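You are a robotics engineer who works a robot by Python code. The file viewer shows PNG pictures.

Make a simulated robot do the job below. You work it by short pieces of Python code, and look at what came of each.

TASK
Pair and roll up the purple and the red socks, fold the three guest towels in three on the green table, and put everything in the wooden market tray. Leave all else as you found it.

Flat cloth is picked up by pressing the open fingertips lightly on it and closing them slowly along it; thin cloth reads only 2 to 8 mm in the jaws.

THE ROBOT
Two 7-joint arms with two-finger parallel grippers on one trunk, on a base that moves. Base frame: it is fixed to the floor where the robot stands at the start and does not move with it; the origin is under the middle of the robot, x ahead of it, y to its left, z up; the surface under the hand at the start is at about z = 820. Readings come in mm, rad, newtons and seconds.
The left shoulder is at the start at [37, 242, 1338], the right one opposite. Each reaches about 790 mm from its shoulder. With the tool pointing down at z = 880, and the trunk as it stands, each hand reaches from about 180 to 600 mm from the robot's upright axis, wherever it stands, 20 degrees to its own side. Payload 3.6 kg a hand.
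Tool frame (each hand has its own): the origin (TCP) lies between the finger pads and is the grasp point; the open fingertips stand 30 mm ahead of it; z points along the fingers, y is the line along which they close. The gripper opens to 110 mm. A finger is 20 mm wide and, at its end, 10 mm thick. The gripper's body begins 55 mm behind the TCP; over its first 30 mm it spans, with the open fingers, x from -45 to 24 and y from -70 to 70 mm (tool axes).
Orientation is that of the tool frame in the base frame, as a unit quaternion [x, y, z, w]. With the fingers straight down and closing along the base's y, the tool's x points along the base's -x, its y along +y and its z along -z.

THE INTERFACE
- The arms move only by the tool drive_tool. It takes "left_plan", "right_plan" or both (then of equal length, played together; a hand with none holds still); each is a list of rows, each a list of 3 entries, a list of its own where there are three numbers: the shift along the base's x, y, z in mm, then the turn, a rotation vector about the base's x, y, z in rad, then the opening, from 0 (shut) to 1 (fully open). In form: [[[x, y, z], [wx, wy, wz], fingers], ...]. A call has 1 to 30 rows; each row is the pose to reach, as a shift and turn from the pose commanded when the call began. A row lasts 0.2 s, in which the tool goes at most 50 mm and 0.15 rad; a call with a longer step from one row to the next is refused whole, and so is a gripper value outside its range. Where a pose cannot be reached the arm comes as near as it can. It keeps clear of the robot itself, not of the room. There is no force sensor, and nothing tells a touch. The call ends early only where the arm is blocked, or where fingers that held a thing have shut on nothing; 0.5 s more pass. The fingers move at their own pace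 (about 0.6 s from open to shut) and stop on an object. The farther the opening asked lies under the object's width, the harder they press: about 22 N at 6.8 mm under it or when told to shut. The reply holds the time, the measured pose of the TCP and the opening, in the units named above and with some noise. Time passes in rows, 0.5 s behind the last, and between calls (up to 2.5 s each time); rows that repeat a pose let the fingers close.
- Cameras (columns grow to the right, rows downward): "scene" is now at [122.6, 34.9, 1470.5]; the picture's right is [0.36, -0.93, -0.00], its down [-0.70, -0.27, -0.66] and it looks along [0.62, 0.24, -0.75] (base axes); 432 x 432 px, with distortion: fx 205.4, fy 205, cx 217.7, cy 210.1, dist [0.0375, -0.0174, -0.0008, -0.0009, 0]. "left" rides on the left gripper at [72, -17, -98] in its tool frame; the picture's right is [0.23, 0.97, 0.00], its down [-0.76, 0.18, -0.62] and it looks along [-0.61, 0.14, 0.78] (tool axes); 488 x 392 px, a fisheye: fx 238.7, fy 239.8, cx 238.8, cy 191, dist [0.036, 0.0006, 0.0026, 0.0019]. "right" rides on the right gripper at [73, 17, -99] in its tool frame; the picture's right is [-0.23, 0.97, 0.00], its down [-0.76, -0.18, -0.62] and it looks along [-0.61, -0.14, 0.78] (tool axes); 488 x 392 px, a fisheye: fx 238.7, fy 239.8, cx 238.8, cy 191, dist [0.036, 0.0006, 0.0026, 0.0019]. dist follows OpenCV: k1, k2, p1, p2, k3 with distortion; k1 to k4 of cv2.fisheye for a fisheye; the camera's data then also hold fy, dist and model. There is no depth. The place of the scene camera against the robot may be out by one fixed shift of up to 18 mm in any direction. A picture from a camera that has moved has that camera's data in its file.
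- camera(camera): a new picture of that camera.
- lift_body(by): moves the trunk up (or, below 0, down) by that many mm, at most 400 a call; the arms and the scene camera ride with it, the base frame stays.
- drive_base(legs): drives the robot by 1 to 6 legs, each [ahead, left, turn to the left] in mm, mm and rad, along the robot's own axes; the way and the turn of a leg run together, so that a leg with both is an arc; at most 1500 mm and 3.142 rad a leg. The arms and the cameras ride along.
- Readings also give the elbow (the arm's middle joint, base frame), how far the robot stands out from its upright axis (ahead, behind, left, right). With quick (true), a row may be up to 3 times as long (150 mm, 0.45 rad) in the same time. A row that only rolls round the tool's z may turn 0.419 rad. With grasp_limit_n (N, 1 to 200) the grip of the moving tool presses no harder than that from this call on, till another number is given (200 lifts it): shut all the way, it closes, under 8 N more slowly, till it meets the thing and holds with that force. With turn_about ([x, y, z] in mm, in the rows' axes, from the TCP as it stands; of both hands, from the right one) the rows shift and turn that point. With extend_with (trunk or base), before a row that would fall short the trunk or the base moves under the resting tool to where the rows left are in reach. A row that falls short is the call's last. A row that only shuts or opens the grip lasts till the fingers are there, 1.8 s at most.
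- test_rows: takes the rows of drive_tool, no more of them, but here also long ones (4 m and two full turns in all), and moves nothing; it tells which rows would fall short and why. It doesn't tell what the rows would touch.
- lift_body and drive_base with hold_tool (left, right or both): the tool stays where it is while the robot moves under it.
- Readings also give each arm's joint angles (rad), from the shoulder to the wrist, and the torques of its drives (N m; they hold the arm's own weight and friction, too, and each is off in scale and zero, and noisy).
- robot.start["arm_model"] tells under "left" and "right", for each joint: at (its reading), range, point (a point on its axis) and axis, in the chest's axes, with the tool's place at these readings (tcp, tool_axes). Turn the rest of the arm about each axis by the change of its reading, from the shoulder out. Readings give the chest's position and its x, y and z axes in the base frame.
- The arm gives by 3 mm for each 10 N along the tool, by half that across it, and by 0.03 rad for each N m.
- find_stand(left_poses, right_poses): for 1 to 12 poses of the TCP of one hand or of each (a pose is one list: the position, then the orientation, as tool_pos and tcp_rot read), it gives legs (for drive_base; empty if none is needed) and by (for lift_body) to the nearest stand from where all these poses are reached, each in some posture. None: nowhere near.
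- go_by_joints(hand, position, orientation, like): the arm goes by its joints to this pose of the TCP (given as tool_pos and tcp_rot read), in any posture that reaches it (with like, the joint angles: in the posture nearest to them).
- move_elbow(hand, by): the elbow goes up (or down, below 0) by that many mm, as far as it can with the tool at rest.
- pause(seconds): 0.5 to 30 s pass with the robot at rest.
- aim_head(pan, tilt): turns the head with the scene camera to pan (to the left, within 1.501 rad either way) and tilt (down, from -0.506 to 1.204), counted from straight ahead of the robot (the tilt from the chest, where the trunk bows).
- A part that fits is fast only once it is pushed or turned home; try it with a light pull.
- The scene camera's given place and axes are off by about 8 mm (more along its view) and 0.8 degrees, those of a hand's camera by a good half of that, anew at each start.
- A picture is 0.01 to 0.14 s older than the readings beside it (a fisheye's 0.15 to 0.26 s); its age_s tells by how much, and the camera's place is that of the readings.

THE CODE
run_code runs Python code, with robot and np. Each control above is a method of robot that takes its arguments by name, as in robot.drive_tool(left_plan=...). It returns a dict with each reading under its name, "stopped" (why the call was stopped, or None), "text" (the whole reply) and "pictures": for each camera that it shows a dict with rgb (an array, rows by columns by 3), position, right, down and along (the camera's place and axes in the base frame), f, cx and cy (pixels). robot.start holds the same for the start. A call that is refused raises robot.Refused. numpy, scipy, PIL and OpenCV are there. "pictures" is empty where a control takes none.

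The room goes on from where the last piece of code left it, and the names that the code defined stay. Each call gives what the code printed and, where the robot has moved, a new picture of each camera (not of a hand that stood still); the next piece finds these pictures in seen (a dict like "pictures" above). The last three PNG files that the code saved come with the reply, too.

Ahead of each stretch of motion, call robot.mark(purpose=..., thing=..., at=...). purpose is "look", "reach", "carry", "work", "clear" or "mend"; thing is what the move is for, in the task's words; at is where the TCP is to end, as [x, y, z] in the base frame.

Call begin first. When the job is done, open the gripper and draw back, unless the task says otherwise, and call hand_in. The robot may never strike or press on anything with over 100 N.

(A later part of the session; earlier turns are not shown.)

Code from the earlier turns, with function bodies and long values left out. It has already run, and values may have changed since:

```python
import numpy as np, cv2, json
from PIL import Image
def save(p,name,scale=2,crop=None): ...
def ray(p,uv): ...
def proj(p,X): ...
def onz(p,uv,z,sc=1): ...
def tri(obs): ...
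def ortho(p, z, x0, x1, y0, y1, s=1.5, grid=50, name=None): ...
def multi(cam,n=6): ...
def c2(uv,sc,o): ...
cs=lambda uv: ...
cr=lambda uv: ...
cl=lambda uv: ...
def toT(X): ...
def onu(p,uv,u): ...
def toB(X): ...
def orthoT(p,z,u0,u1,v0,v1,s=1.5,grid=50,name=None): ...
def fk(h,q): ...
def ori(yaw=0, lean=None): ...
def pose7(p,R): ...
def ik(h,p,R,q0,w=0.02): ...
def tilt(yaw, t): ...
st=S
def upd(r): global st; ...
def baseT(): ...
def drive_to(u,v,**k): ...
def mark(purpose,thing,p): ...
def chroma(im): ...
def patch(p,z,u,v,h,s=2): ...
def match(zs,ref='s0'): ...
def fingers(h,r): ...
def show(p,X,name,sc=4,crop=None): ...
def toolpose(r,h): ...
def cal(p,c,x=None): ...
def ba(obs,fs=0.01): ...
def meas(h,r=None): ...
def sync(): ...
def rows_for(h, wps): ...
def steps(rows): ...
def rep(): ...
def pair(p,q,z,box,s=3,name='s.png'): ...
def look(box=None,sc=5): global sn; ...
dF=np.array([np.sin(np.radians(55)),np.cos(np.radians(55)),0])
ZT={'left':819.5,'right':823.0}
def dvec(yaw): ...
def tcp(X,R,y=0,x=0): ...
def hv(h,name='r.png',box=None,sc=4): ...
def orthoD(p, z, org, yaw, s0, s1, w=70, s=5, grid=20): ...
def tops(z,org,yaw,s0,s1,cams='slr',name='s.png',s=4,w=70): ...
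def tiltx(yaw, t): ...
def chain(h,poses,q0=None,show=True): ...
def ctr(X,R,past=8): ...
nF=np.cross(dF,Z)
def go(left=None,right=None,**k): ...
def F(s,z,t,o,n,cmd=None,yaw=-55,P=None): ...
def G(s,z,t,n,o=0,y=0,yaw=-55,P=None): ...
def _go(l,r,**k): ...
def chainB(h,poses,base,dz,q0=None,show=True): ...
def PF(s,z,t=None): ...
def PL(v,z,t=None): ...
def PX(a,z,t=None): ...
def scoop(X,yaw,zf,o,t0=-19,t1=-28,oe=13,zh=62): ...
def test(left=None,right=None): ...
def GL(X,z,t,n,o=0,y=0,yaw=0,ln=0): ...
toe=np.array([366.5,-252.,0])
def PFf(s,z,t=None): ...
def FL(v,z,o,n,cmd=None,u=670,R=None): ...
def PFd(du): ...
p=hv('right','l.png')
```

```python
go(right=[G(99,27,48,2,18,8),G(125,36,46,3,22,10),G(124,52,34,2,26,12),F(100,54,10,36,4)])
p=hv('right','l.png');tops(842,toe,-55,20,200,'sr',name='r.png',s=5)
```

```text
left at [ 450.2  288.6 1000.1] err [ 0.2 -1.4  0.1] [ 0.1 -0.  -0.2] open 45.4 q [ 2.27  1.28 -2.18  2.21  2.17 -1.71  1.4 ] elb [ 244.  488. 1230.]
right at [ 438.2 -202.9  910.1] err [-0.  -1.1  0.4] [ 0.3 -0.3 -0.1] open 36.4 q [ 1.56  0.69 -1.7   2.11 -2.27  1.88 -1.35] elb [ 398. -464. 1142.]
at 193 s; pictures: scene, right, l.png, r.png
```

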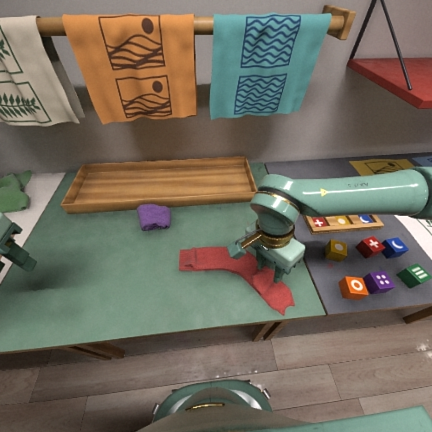

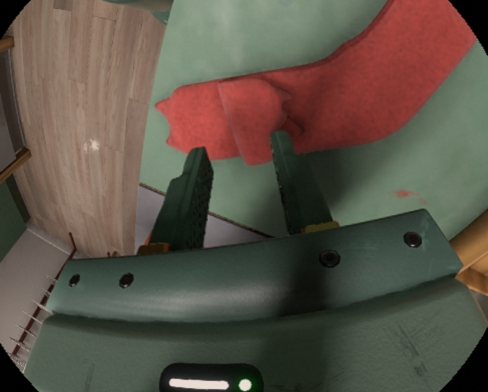

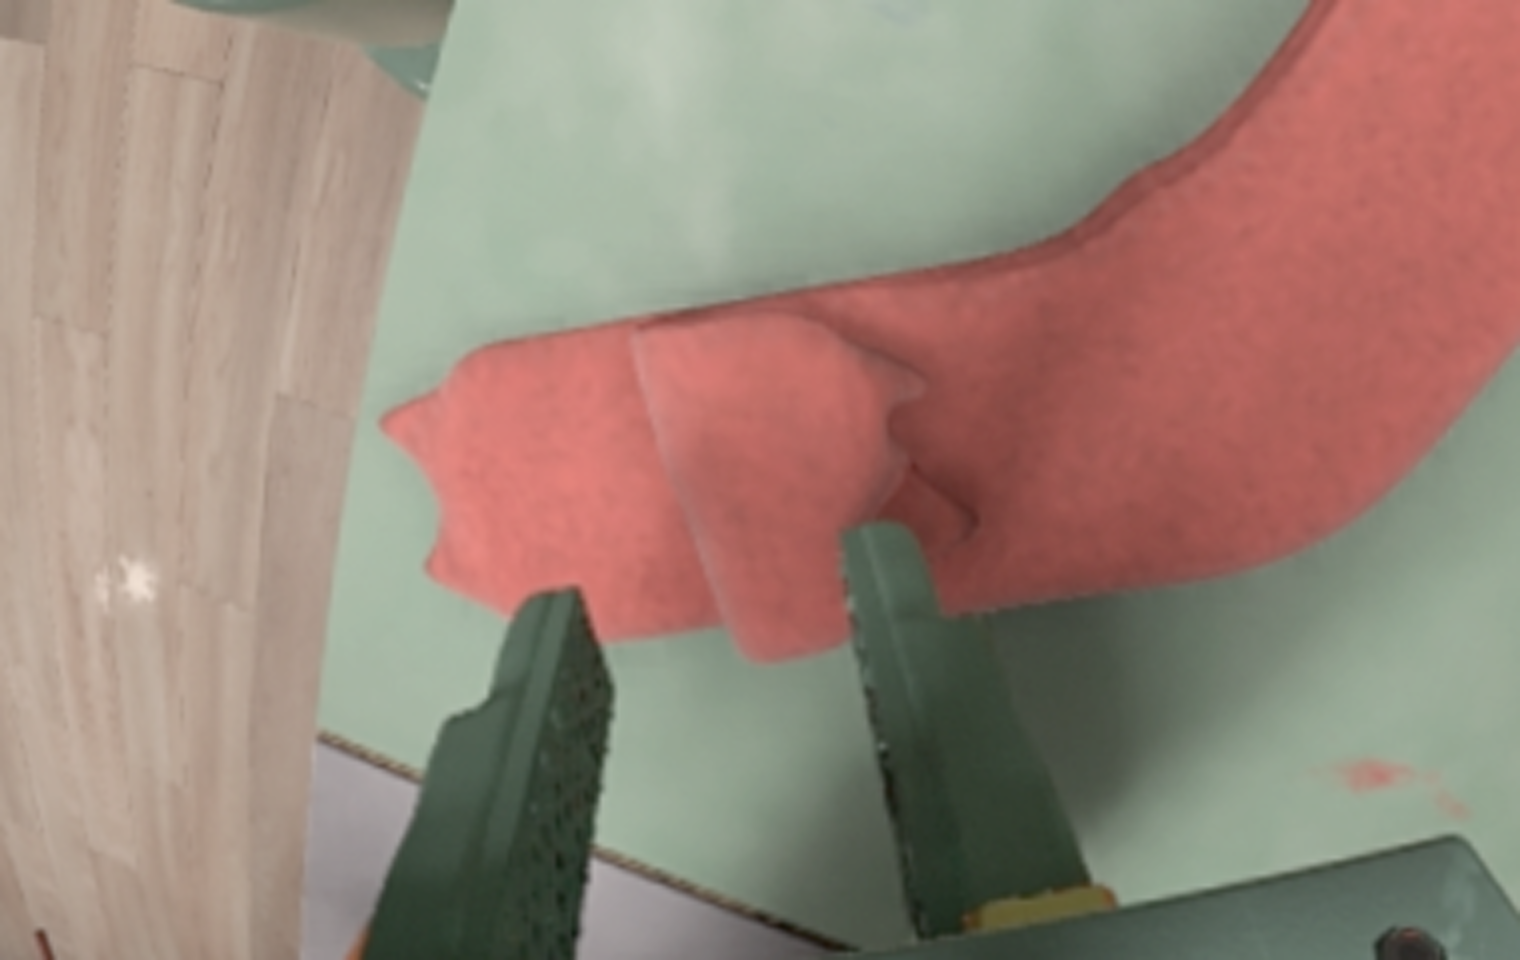

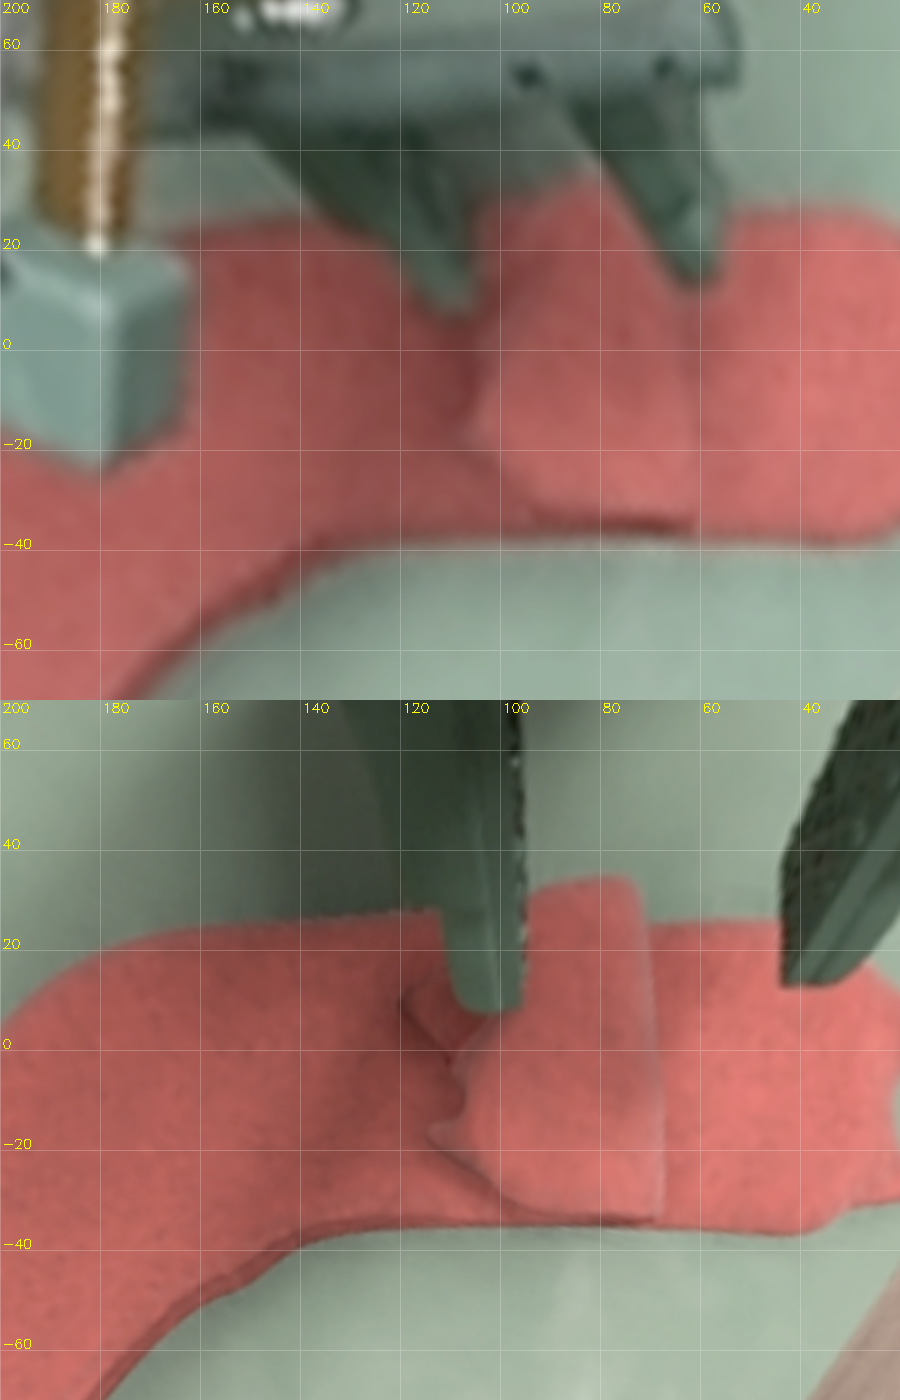

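```python
mark('mend','red socks',G(114,25,48,1)[0])
go(right=[F(62,42,0,38,3),F(46,24,-3,38,2)],quiet=True)
p=hv('right','l.png');Image.fromarray(orthoD(p,826,toe,-55,-20,180,s=6)).save('r.png')
```

```text
at 195 s; pictures: scene, right, l.png, r.png
```

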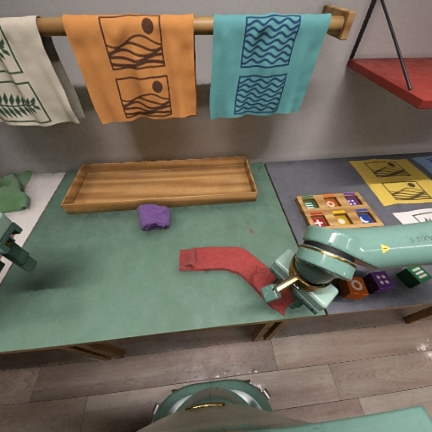

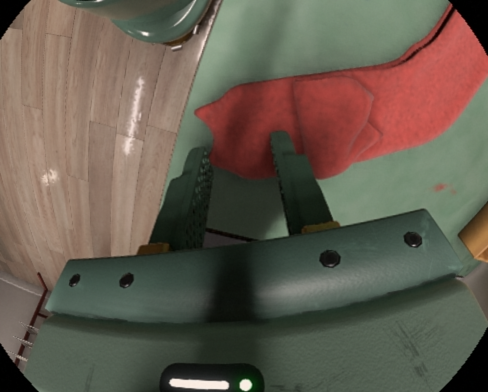

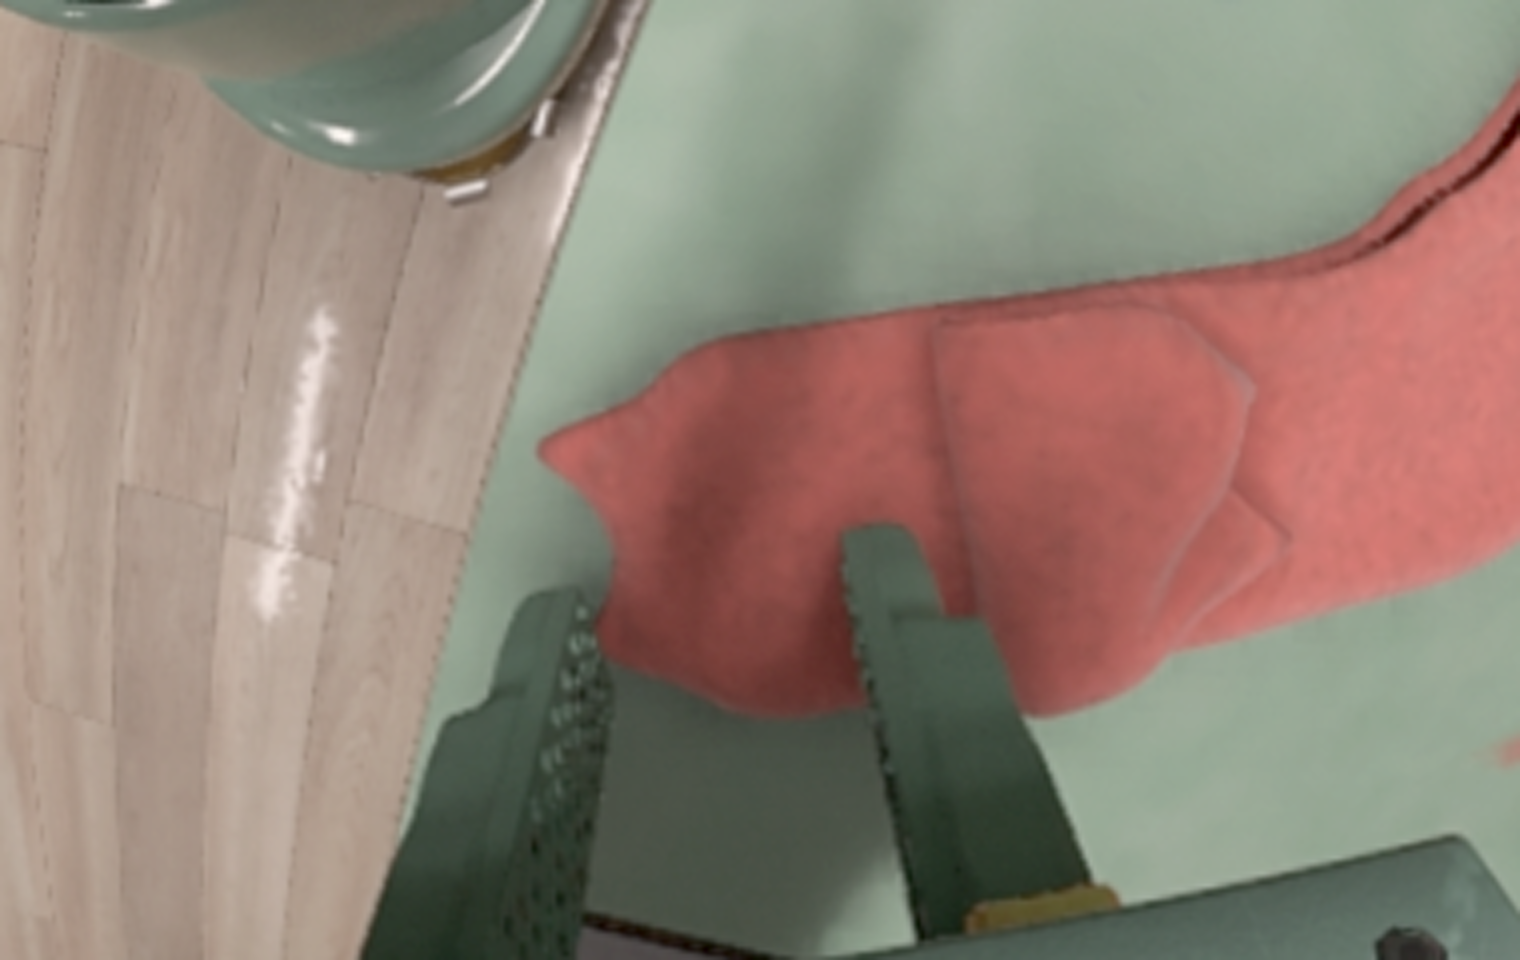

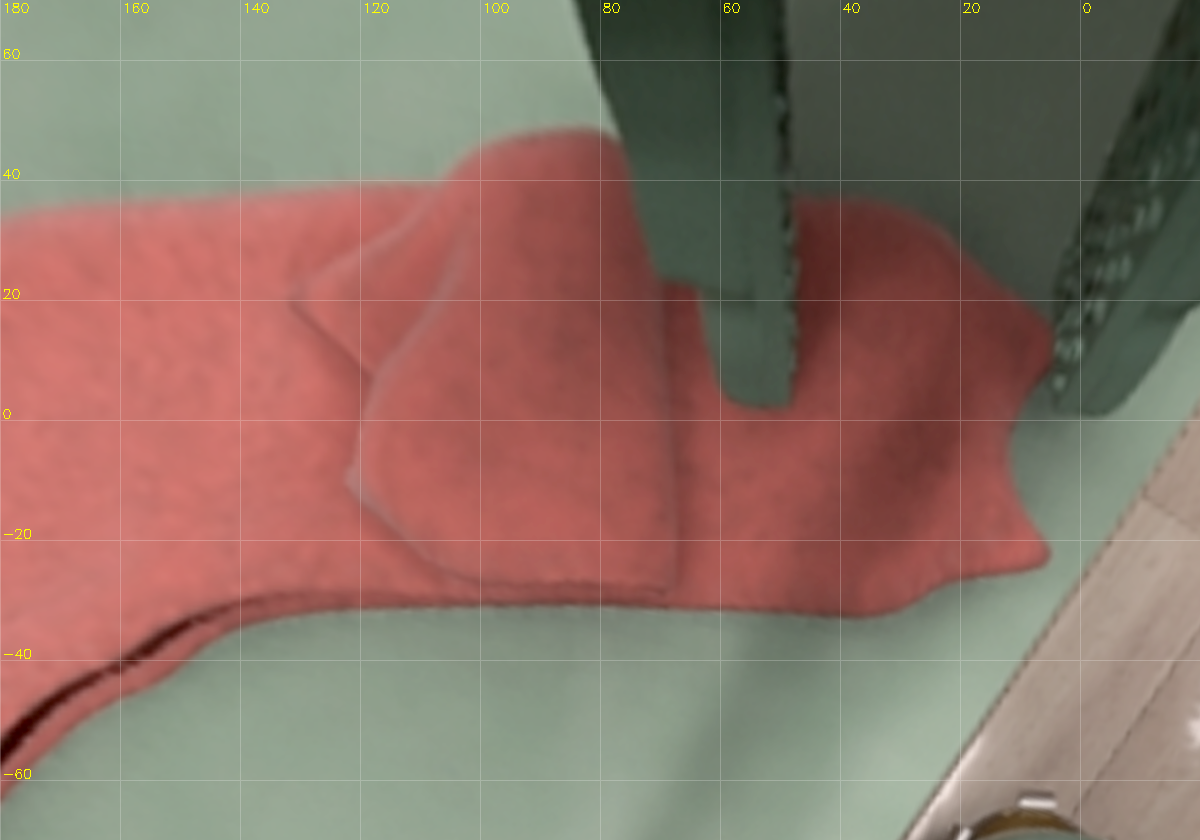

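```python
TT=-3
go(right=[F(46,1.5,-2.5,38,4),F(46,1.5,-3.5,20,3),F(46,1.5,-5,6,3),F(46,2,-5,4,1,0)])
if st['right_opening']>2.5:
    TT=0
    go(right=[G(47,26,4,3),G(76,48,30,4),G(104,40,44,2),G(114,25,48,3),G(116,25,48,2,18,8),G(143,32,46,3,22,10),G(144,50,36,2,26,12)])
p=hv('right','l.png');tops(842,toe,-55,20,200,'sr',name='r.png',s=5)
```

```text
left at [ 450.1  288.6 1000.1] err [ 0.1 -1.4  0.1] [ 0.1 -0.  -0.2] open 45.4 q [ 2.27  1.28 -2.18  2.21  2.17 -1.71  1.4 ] elb [ 244.  488. 1230.]
right at [ 398.8 -227.2  855.4] err [ 0.1 -1.4  0.7] [ 0.  -0.1 -0. ] open 3.8 q [ 1.36  0.91 -1.76  2.35 -2.62  1.61 -1.14] elb [ 342. -517. 1106.]
left at [ 450.3  288.6 1000. ] err [ 0.3 -1.4  0. ] [ 0.1 -0.  -0.2] open 45.4 q [ 2.23  1.29 -2.14  2.21  2.17 -1.73  1.4 ] elb [ 244.  489. 1228.]
right at [ 491.8 -165.7  904.9] err [ 0.9 -0.8  0.6] [ 0. -0. -0.] open 26.6 q [ 1.65  0.26 -1.89  1.42 -2.05  2.21 -1.82] elb [ 450. -340. 1156.]
at 202 s; pictures: scene, right, l.png, r.png
```

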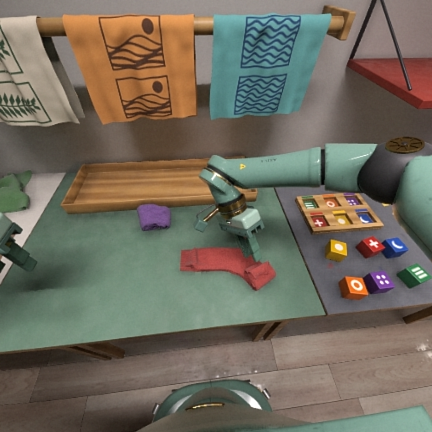

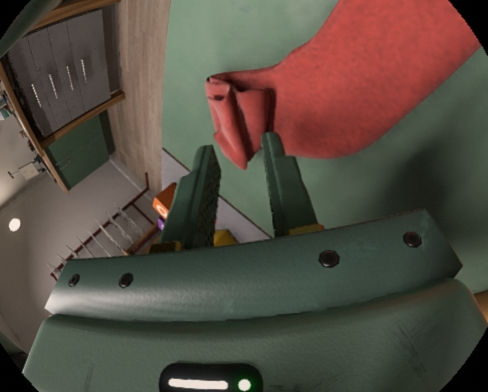

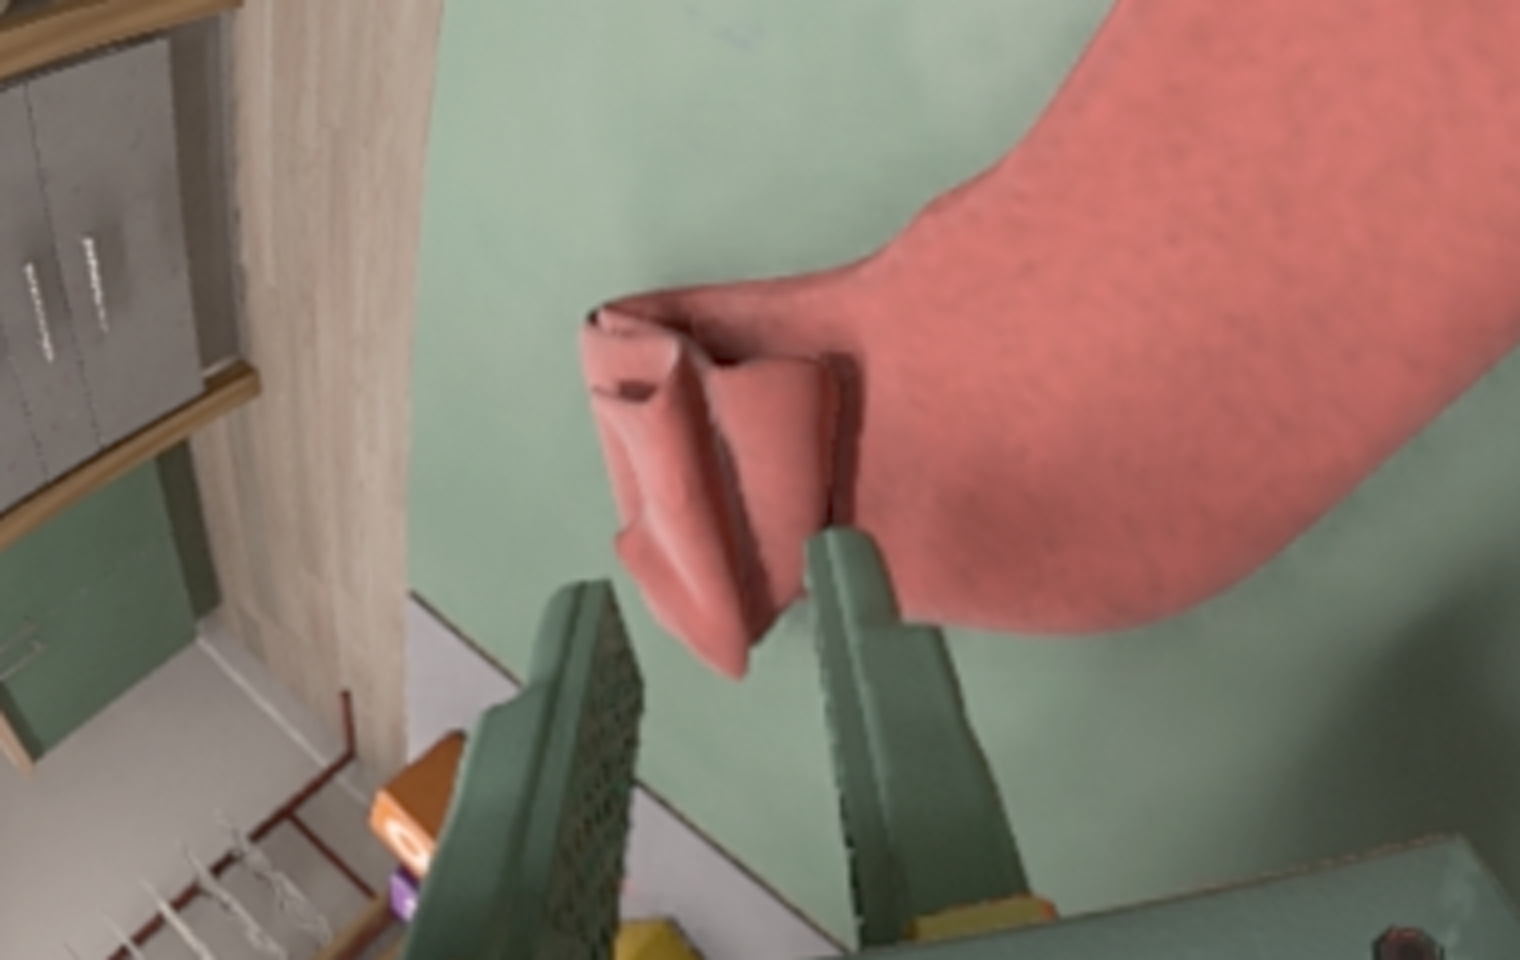

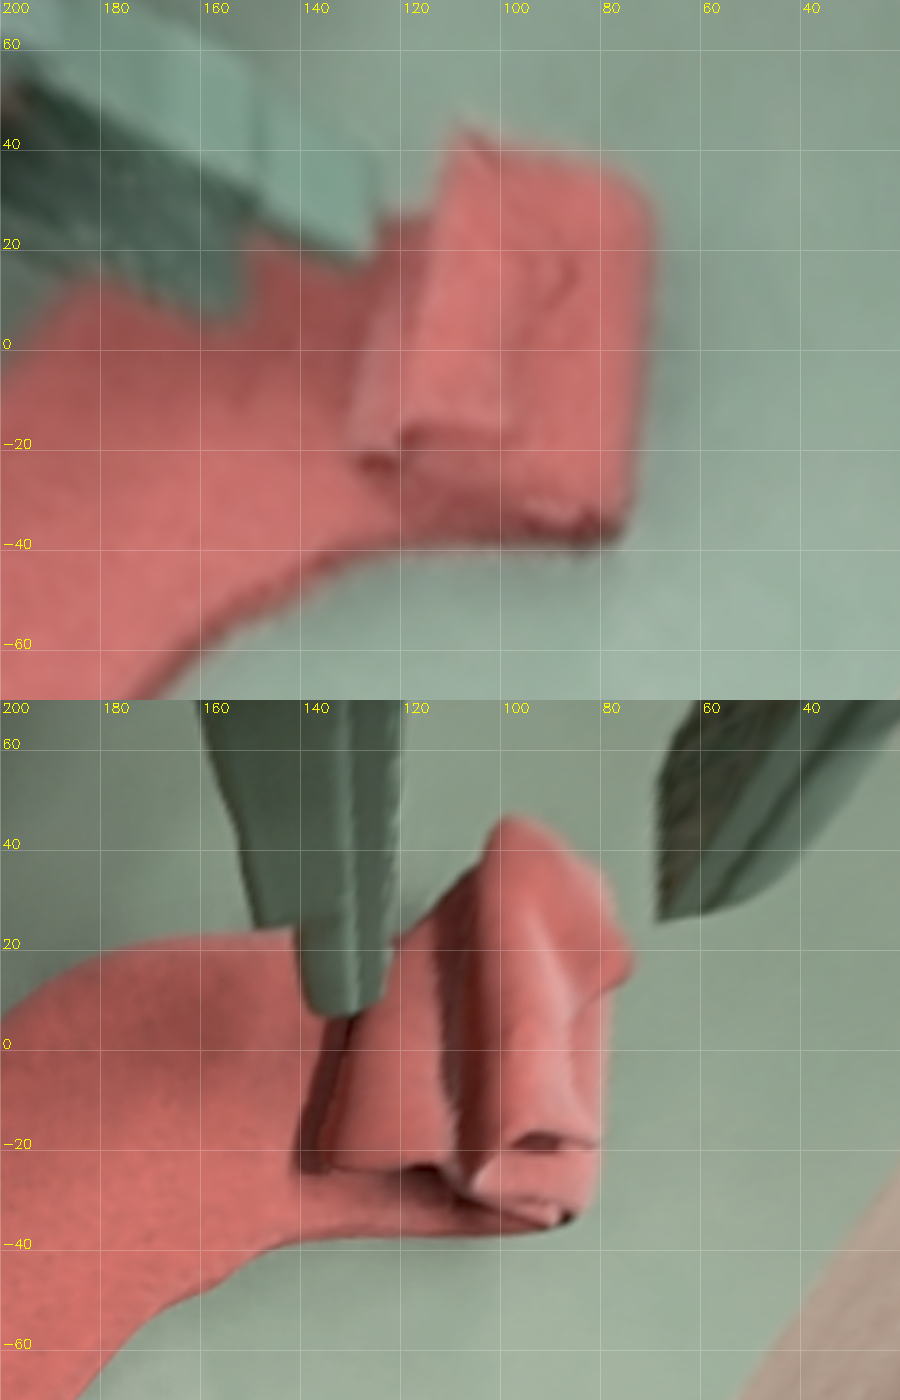

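```python
rep()
```

```text
left at [ 450.3  288.6 1000. ] err [ 0.3 -1.4  0. ] [ 0.1 -0.  -0.2] open 45.4 q [ 2.23  1.29 -2.14  2.21  2.17 -1.73  1.4 ] elb [ 244.  489. 1228.]
right at [ 491.8 -165.7  904.9] err [ 0.9 -0.8  0.6] [ 0. -0. -0.] open 26.6 q [ 1.65  0.26 -1.89  1.42 -2.05  2.21 -1.82] elb [ 450. -340. 1156.]
at 202 s; pictures: none, as the robot has not moved
```

```python
print(toe,dF,nF,TT)
p=hv('right','r.png')
look(None,2)
tops(ZT['right']+22,toe[:2],-55,40,220,cams='sr',name='t.png',s=4)
```

```text
[ 366.5 -252.     0. ] [0.81915204 0.57357644 0.        ] [ 0.57357644 -0.81915204  0.        ] 0
at 202 s; pictures: r.png, s.png, t.png
```

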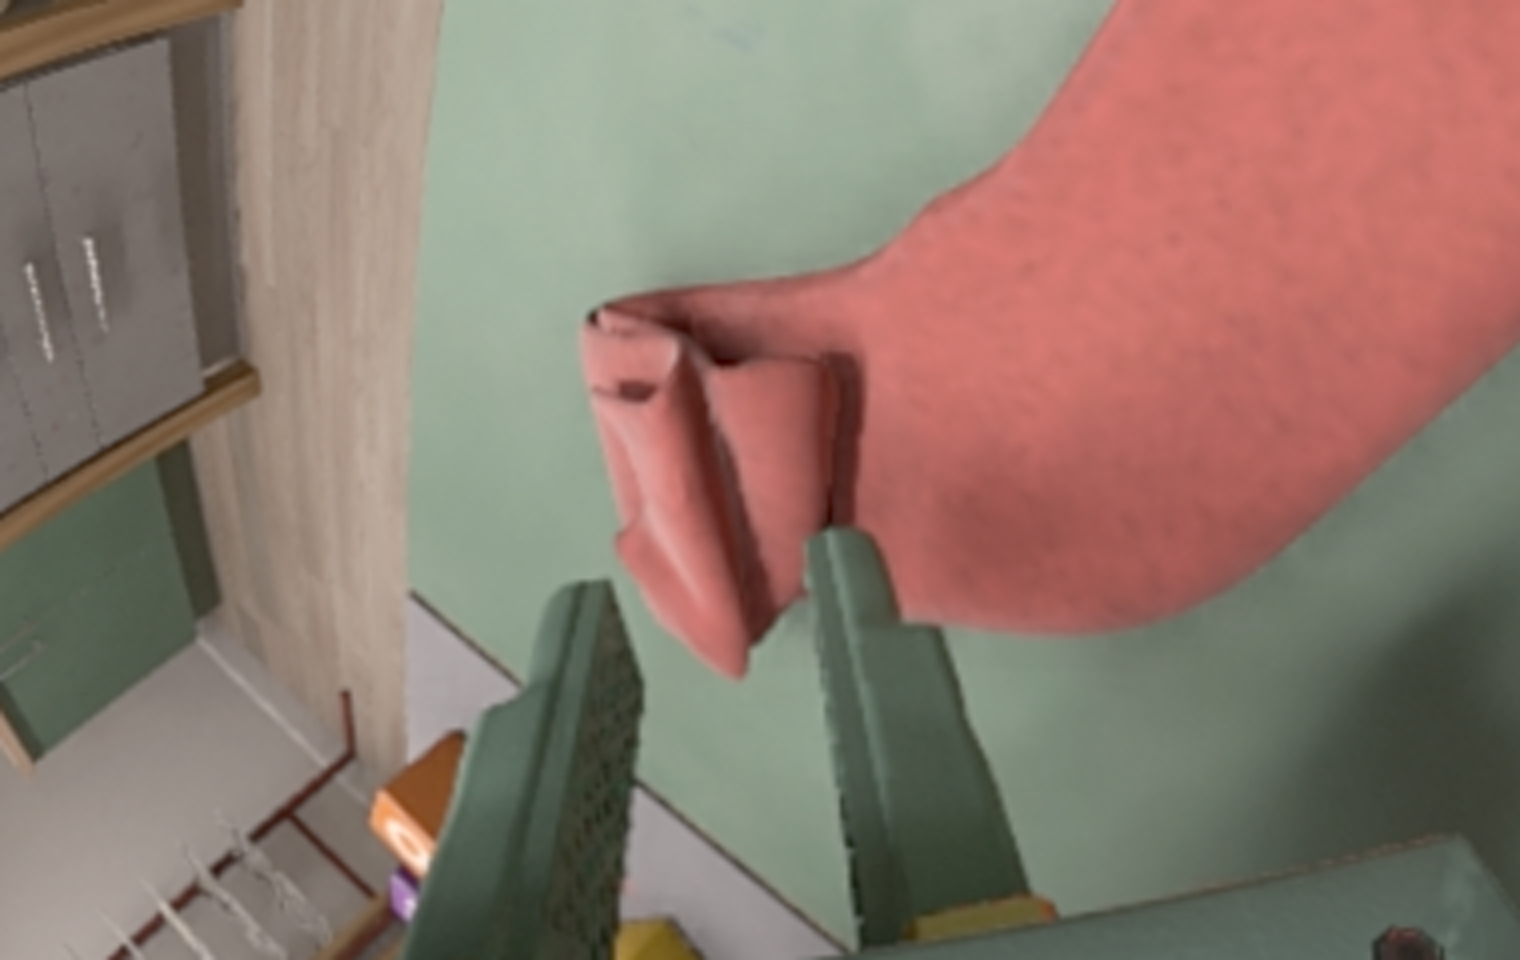

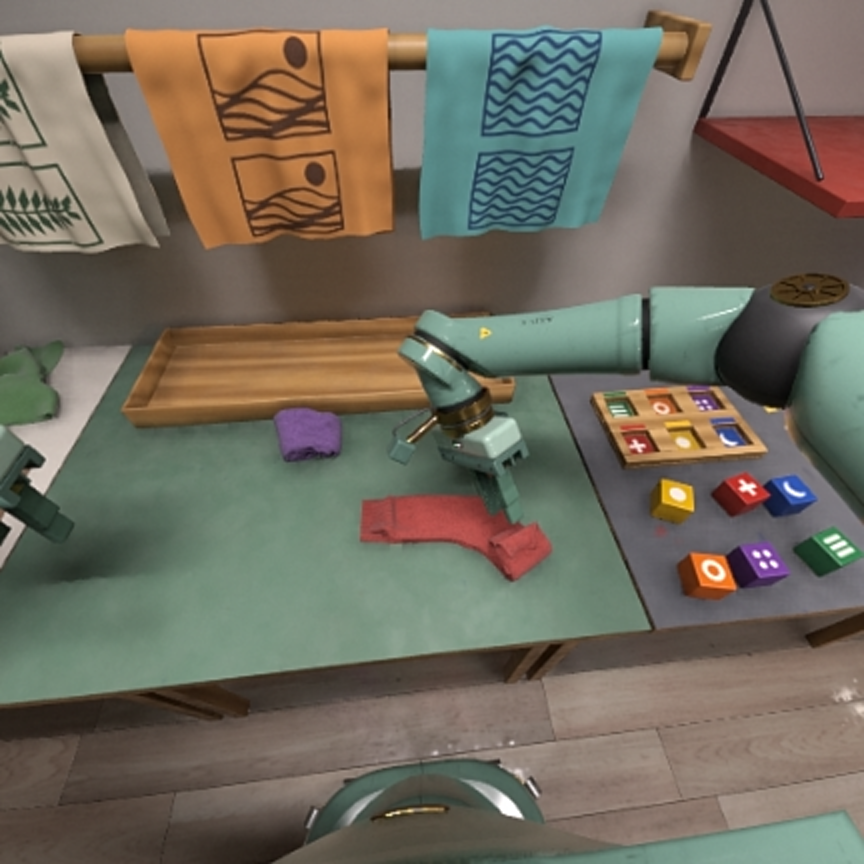

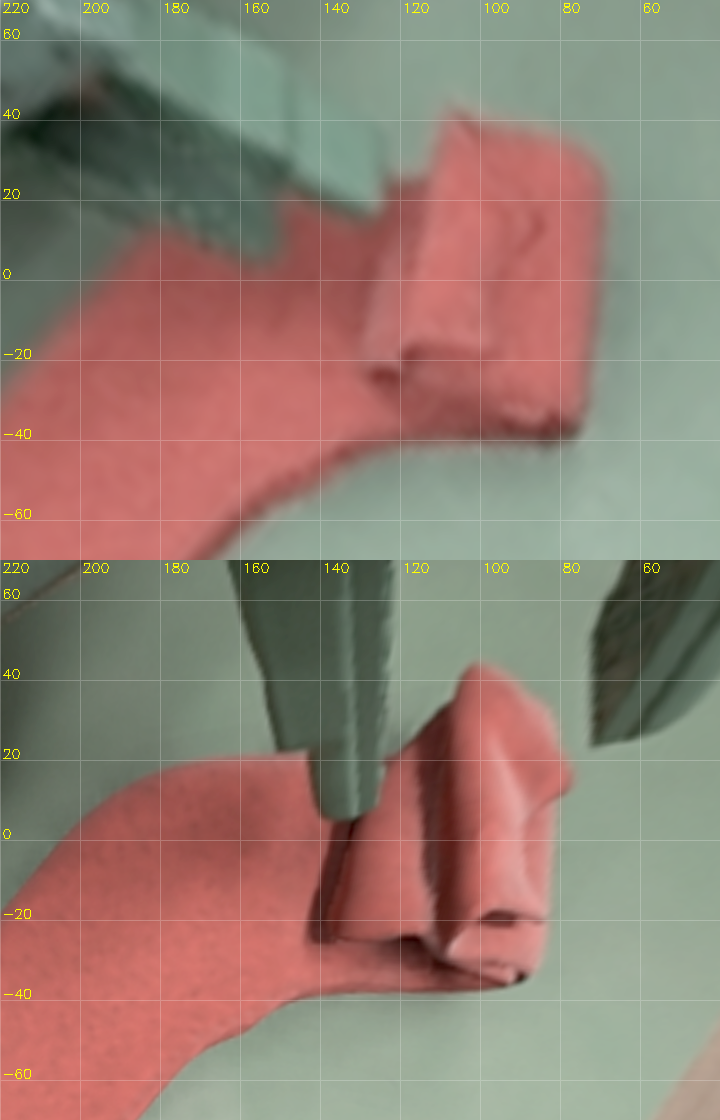

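```python
TT=3
W=[F(84,50,-8,44,7,yaw=-59),F(77,25,-14,46,3,yaw=-59),F(98,25.5,-14,46,3,yaw=-59),F(118,26,-14,46,2,yaw=-59),F(114,48,-14,42,3,yaw=-59)]
test(right=W)
print(chain('right',[(w[0],w[1]) for w in W]))
```

```text
every row is in reach
r [ 415. -220.  900.] [ 1.39  0.92 -1.62  2.4  -2.58  1.71 -1.12] err 0.0 0.0 elbow [ 344. -517. 1116.]
r [ 406. -226.  872.] [ 1.28  0.98 -1.67  2.44 -2.76  1.58 -1.05] err 0.0 0.0 elbow [ 320. -531. 1100.]
r [ 423. -213.  872.] [ 1.29  0.93 -1.65  2.38 -2.73  1.59 -1.06] err 0.0 0.0 elbow [ 335. -519. 1098.]
r [ 440. -202.  873.] [ 1.31  0.87 -1.63  2.32 -2.7   1.59 -1.08] err 0.0 0.0 elbow [ 347. -508. 1096.]
r [ 438. -203.  895.] [ 1.35  0.89 -1.61  2.36 -2.65  1.64 -1.09] err 0.0 0.0 elbow [ 349. -511. 1108.]
[ 1.35452243  0.8852908  -1.60914387  2.35687615 -2.65266348  1.63899931
 -1.08635434]
at 202 s; pictures: scene
```

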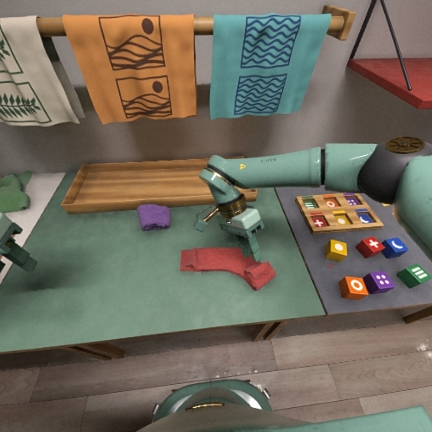

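```python
mark('work','red socks',W[-1][0])
go(right=W)
p=hv('right','r.png')
tops(ZT['right']+20,toe[:2],-55,40,220,cams='sr',name='t.png',s=4)
```

```text
left at [ 450.2  288.5 1000.1] err [ 0.2 -1.5  0.1] [ 0.1 -0.  -0.2] open 45.4 q [ 2.23  1.29 -2.14  2.21  2.17 -1.73  1.4 ] elb [ 244.  489. 1228.]
right at [ 439.1 -203.6  895.5] err [ 1.2 -0.3  0.5] [ 0.   0.1 -0. ] open 41.5 q [ 1.41  0.89 -1.66  2.36 -2.62  1.6  -1.05] elb [ 352. -510. 1117.]
at 207 s; pictures: scene, right, r.png, t.png
```

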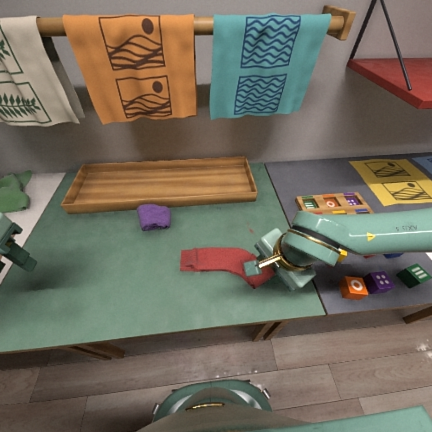

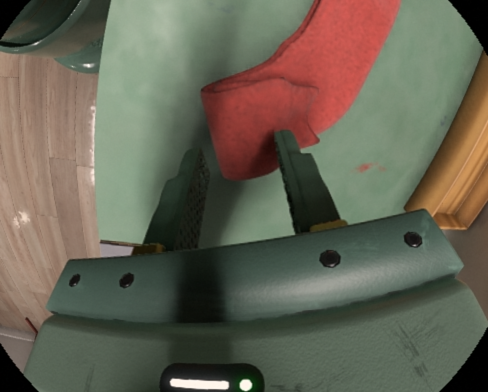

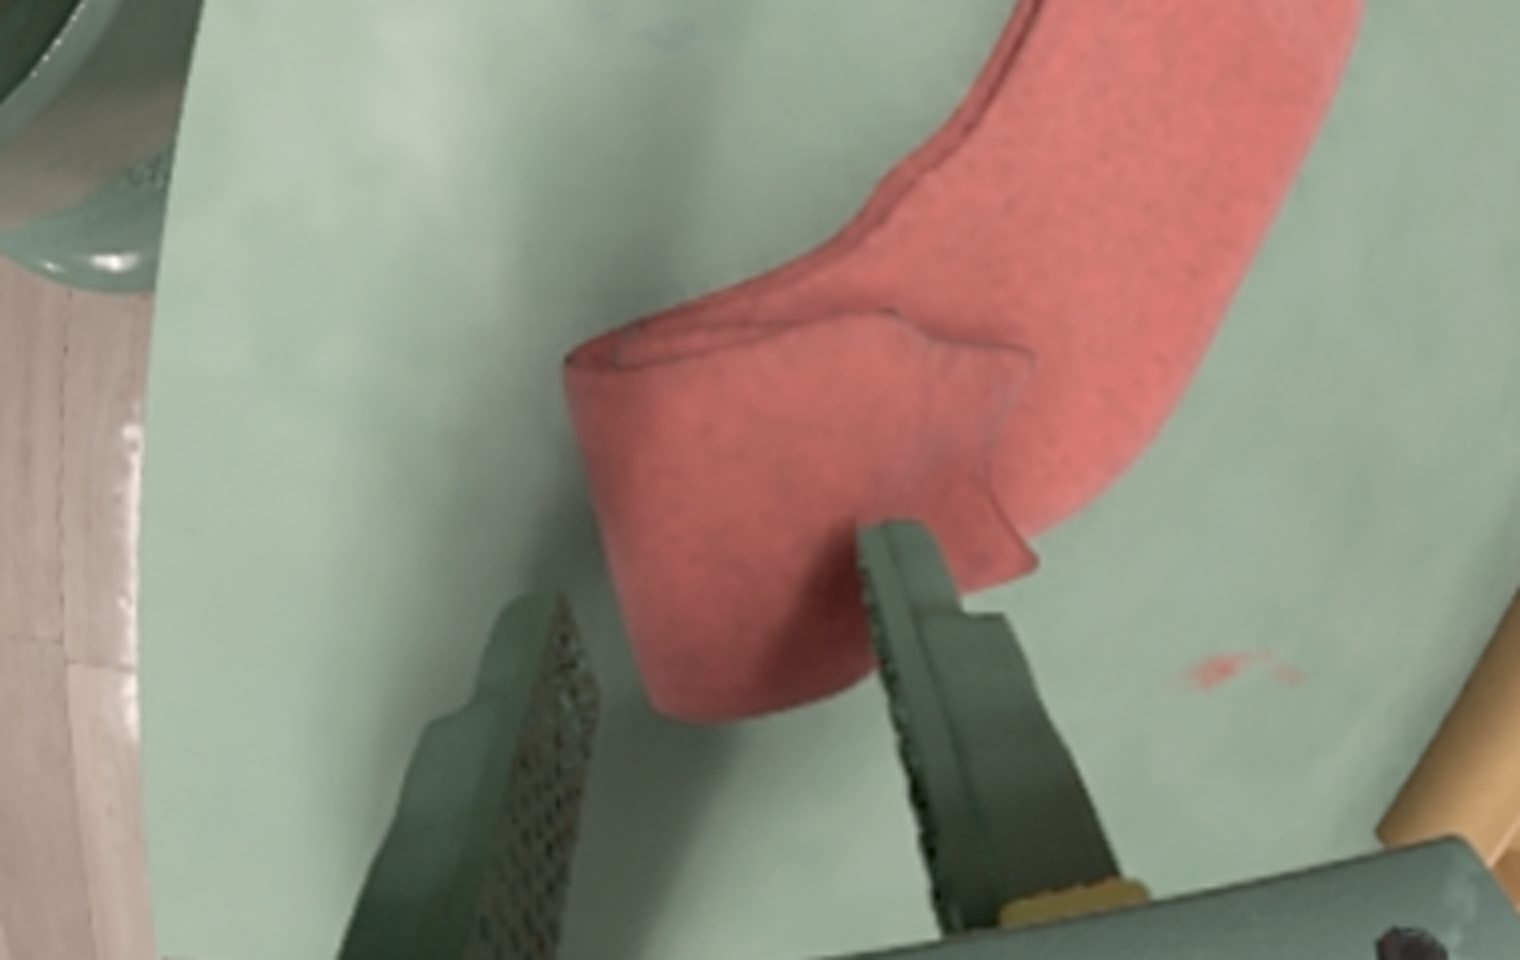

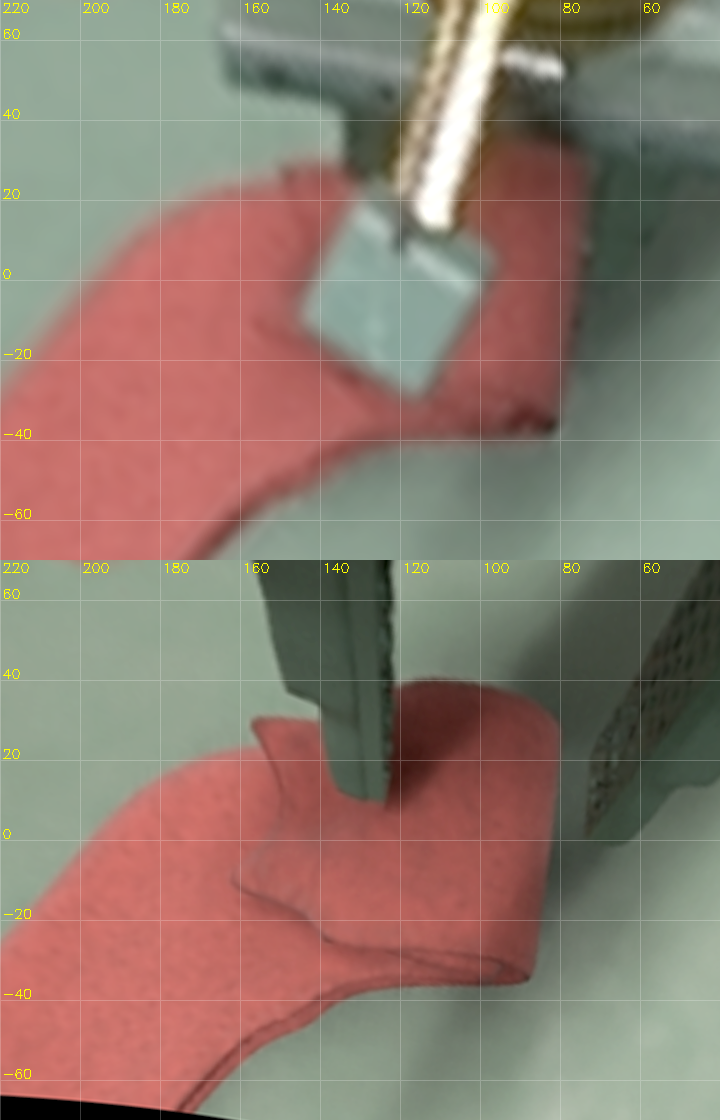

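```python
orthoT(p,ZT['right']+9,400,600,-260,40,4,20,'t.png')
for s in (83,111,135,155,179): print(s,PF(s,0,0).round(0))
```

```text
83 [ 434. -204.  823.]
111 [ 457. -188.  823.]
135 [ 477. -175.  823.]
155 [ 493. -163.  823.]
179 [ 513. -149.  823.]
at 207 s; pictures: t.png
```

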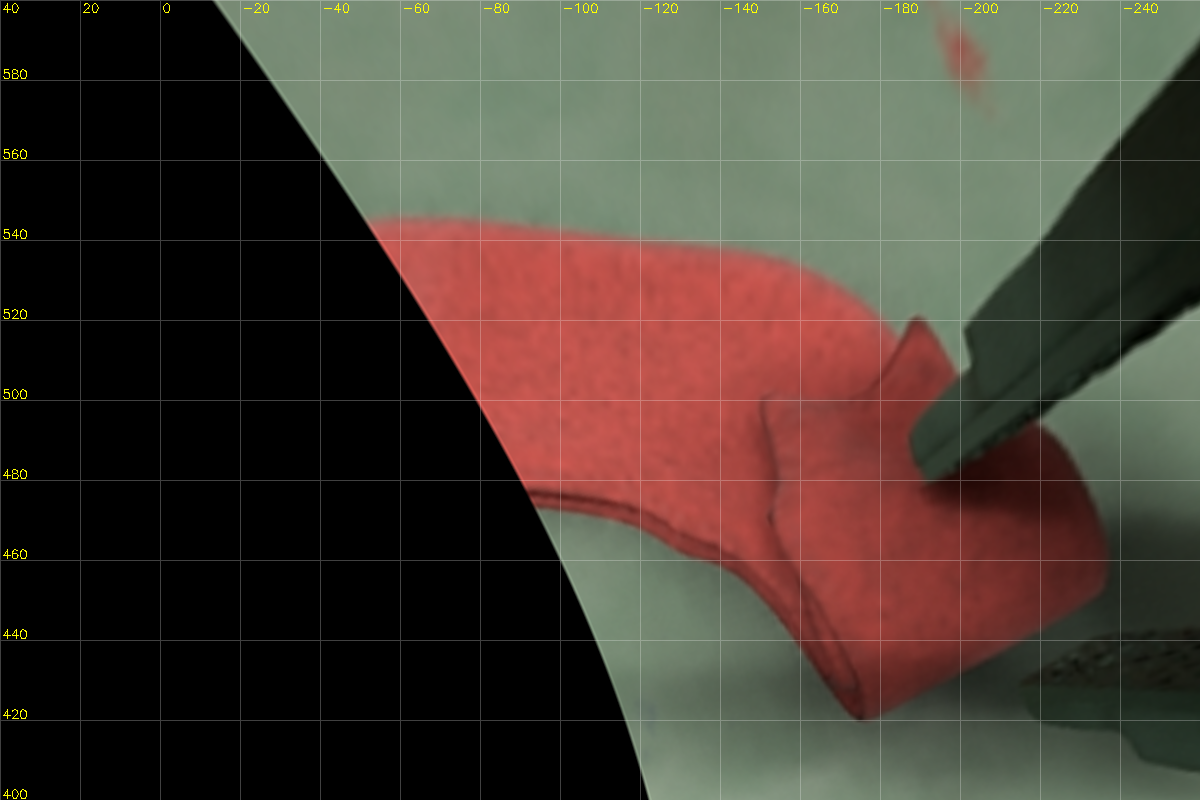

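```python
TT=2
y0=-60
W=[F(112,11.5,-13,39,5,yaw=y0),F(112,10,-19,20,3,yaw=y0),F(111,9.5,-24,9,3,yaw=y0),F(111,9.5,-24,9,1,0,yaw=y0)]
X0=PF(108,0)[:2];print(X0)
W2=[GL((461,-189),32,-2,3,yaw=-58),GL((480,-172),46,26,4,yaw=-46),GL((494,-152),41,44,3,yaw=-36),GL((500,-140),25,50,2,yaw=-32)]
E=np.array([500,-140.]);d=dvec(-32)[:2]
W3=[GL(E+2*d,25,50,2,o=20,y=9,yaw=-32),GL(E+30*d,31,48,2,24,11,yaw=-32),GL(E+34*d,50,38,2,28,13,yaw=-32)]
test(right=W+W2+W3)
print(chain('right',[(w[0],w[1]) for w in W+W2+W3]))
```

```text
[ 456.11557366 -191.69204896]
every row is in reach
r [ 437. -202.  859.] [ 1.33  0.85 -1.7   2.29 -2.69  1.55 -1.02] err 0.0 0.0 elbow [ 352. -504. 1098.]
r [ 443. -199.  858.] [ 1.29  0.88 -1.7   2.32 -2.8   1.49 -0.96] err 0.0 0.0 elbow [ 342. -510. 1092.]
r [ 444. -198.  858.] [ 1.72  0.78 -2.23  2.35 -2.84  1.16 -0.5 ] err 0.1 0.1 elbow [ 381. -491. 1170.]
r [ 444. -198.  858.] [ 1.75  0.77 -2.26  2.35 -2.84  1.15 -0.47] err 0.1 0.0 elbow [ 384. -488. 1176.]
r [ 460. -190.  885.] [ 1.83  0.62 -2.1   2.12 -2.14  1.31 -0.97] err 0.0 0.0 elbow [ 411. -449. 1202.]
r [ 489. -163.  896.] [ 1.83  0.25 -2.11  1.59 -1.78  1.76 -1.66] err 0.0 0.0 elbow [ 451. -339. 1206.]
r [ 506. -135.  886.] [ 1.77 -0.12 -2.32  1.13 -1.75  2.1  -2.16] err 0.0 0.0 elbow [ 450. -228. 1183.]
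r [ 512. -121.  867.] [ 1.68 -0.29 -2.46  0.87 -1.78  2.23 -2.41] err 0.0 0.0 elbow [ 434. -179. 1152.]
r [ 510. -124.  874.] [ 1.7  -0.27 -2.44  0.93 -1.77  2.23 -2.38] err 0.0 0.0 elbow [ 437. -185. 1161.]
r [ 524. -102.  882.] [ 1.69 -0.34 -2.47  0.78 -1.77  2.27 -2.48] err 0.0 0.0 elbow [ 429. -165. 1156.]
r [ 522. -104.  905.] [ 1.8  -0.15 -2.25  1.11 -1.77  2.07 -2.19] err 0.0 0.0 elbow [ 448. -217. 1196.]
[ 1.80464622 -0.15239539 -2.245793    1.10657873 -1.77258252  2.06557534
 -2.18997085]
at 207 s; pictures: scene
```

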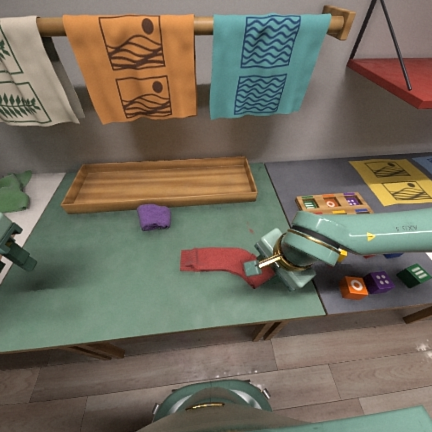

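```python
mark('reach','red socks',W[-1][0])
go(right=W)
op=meas('right')[2] if len(meas('right'))>2 else None
print(meas('right'))
p=hv('right','r.png')
```

```text
left at [ 450.2  288.6 1000.1] err [ 0.2 -1.4  0.1] [ 0.1 -0.  -0.2] open 45.4 q [ 2.24  1.29 -2.14  2.21  2.17 -1.73  1.4 ] elb [ 244.  489. 1227.]
right at [ 445.2 -199.   858.8] err [ 0.8 -0.9  0.7] [ 0.2 -0.2 -0. ] open 6.5 q [ 1.52  0.87 -2.    2.35 -2.86  1.29 -0.7 ] elb [ 357. -510. 1131.]
(array([ 445.20629433, -199.01526447,  858.8       ]), array([[-0.49963001,  0.79020905,  0.35487956],
       [ 0.86623614,  0.45474008,  0.20699374],
       [ 0.00219036,  0.41082979, -0.91170943]]))
at 210 s; pictures: scene, right, r.png
```

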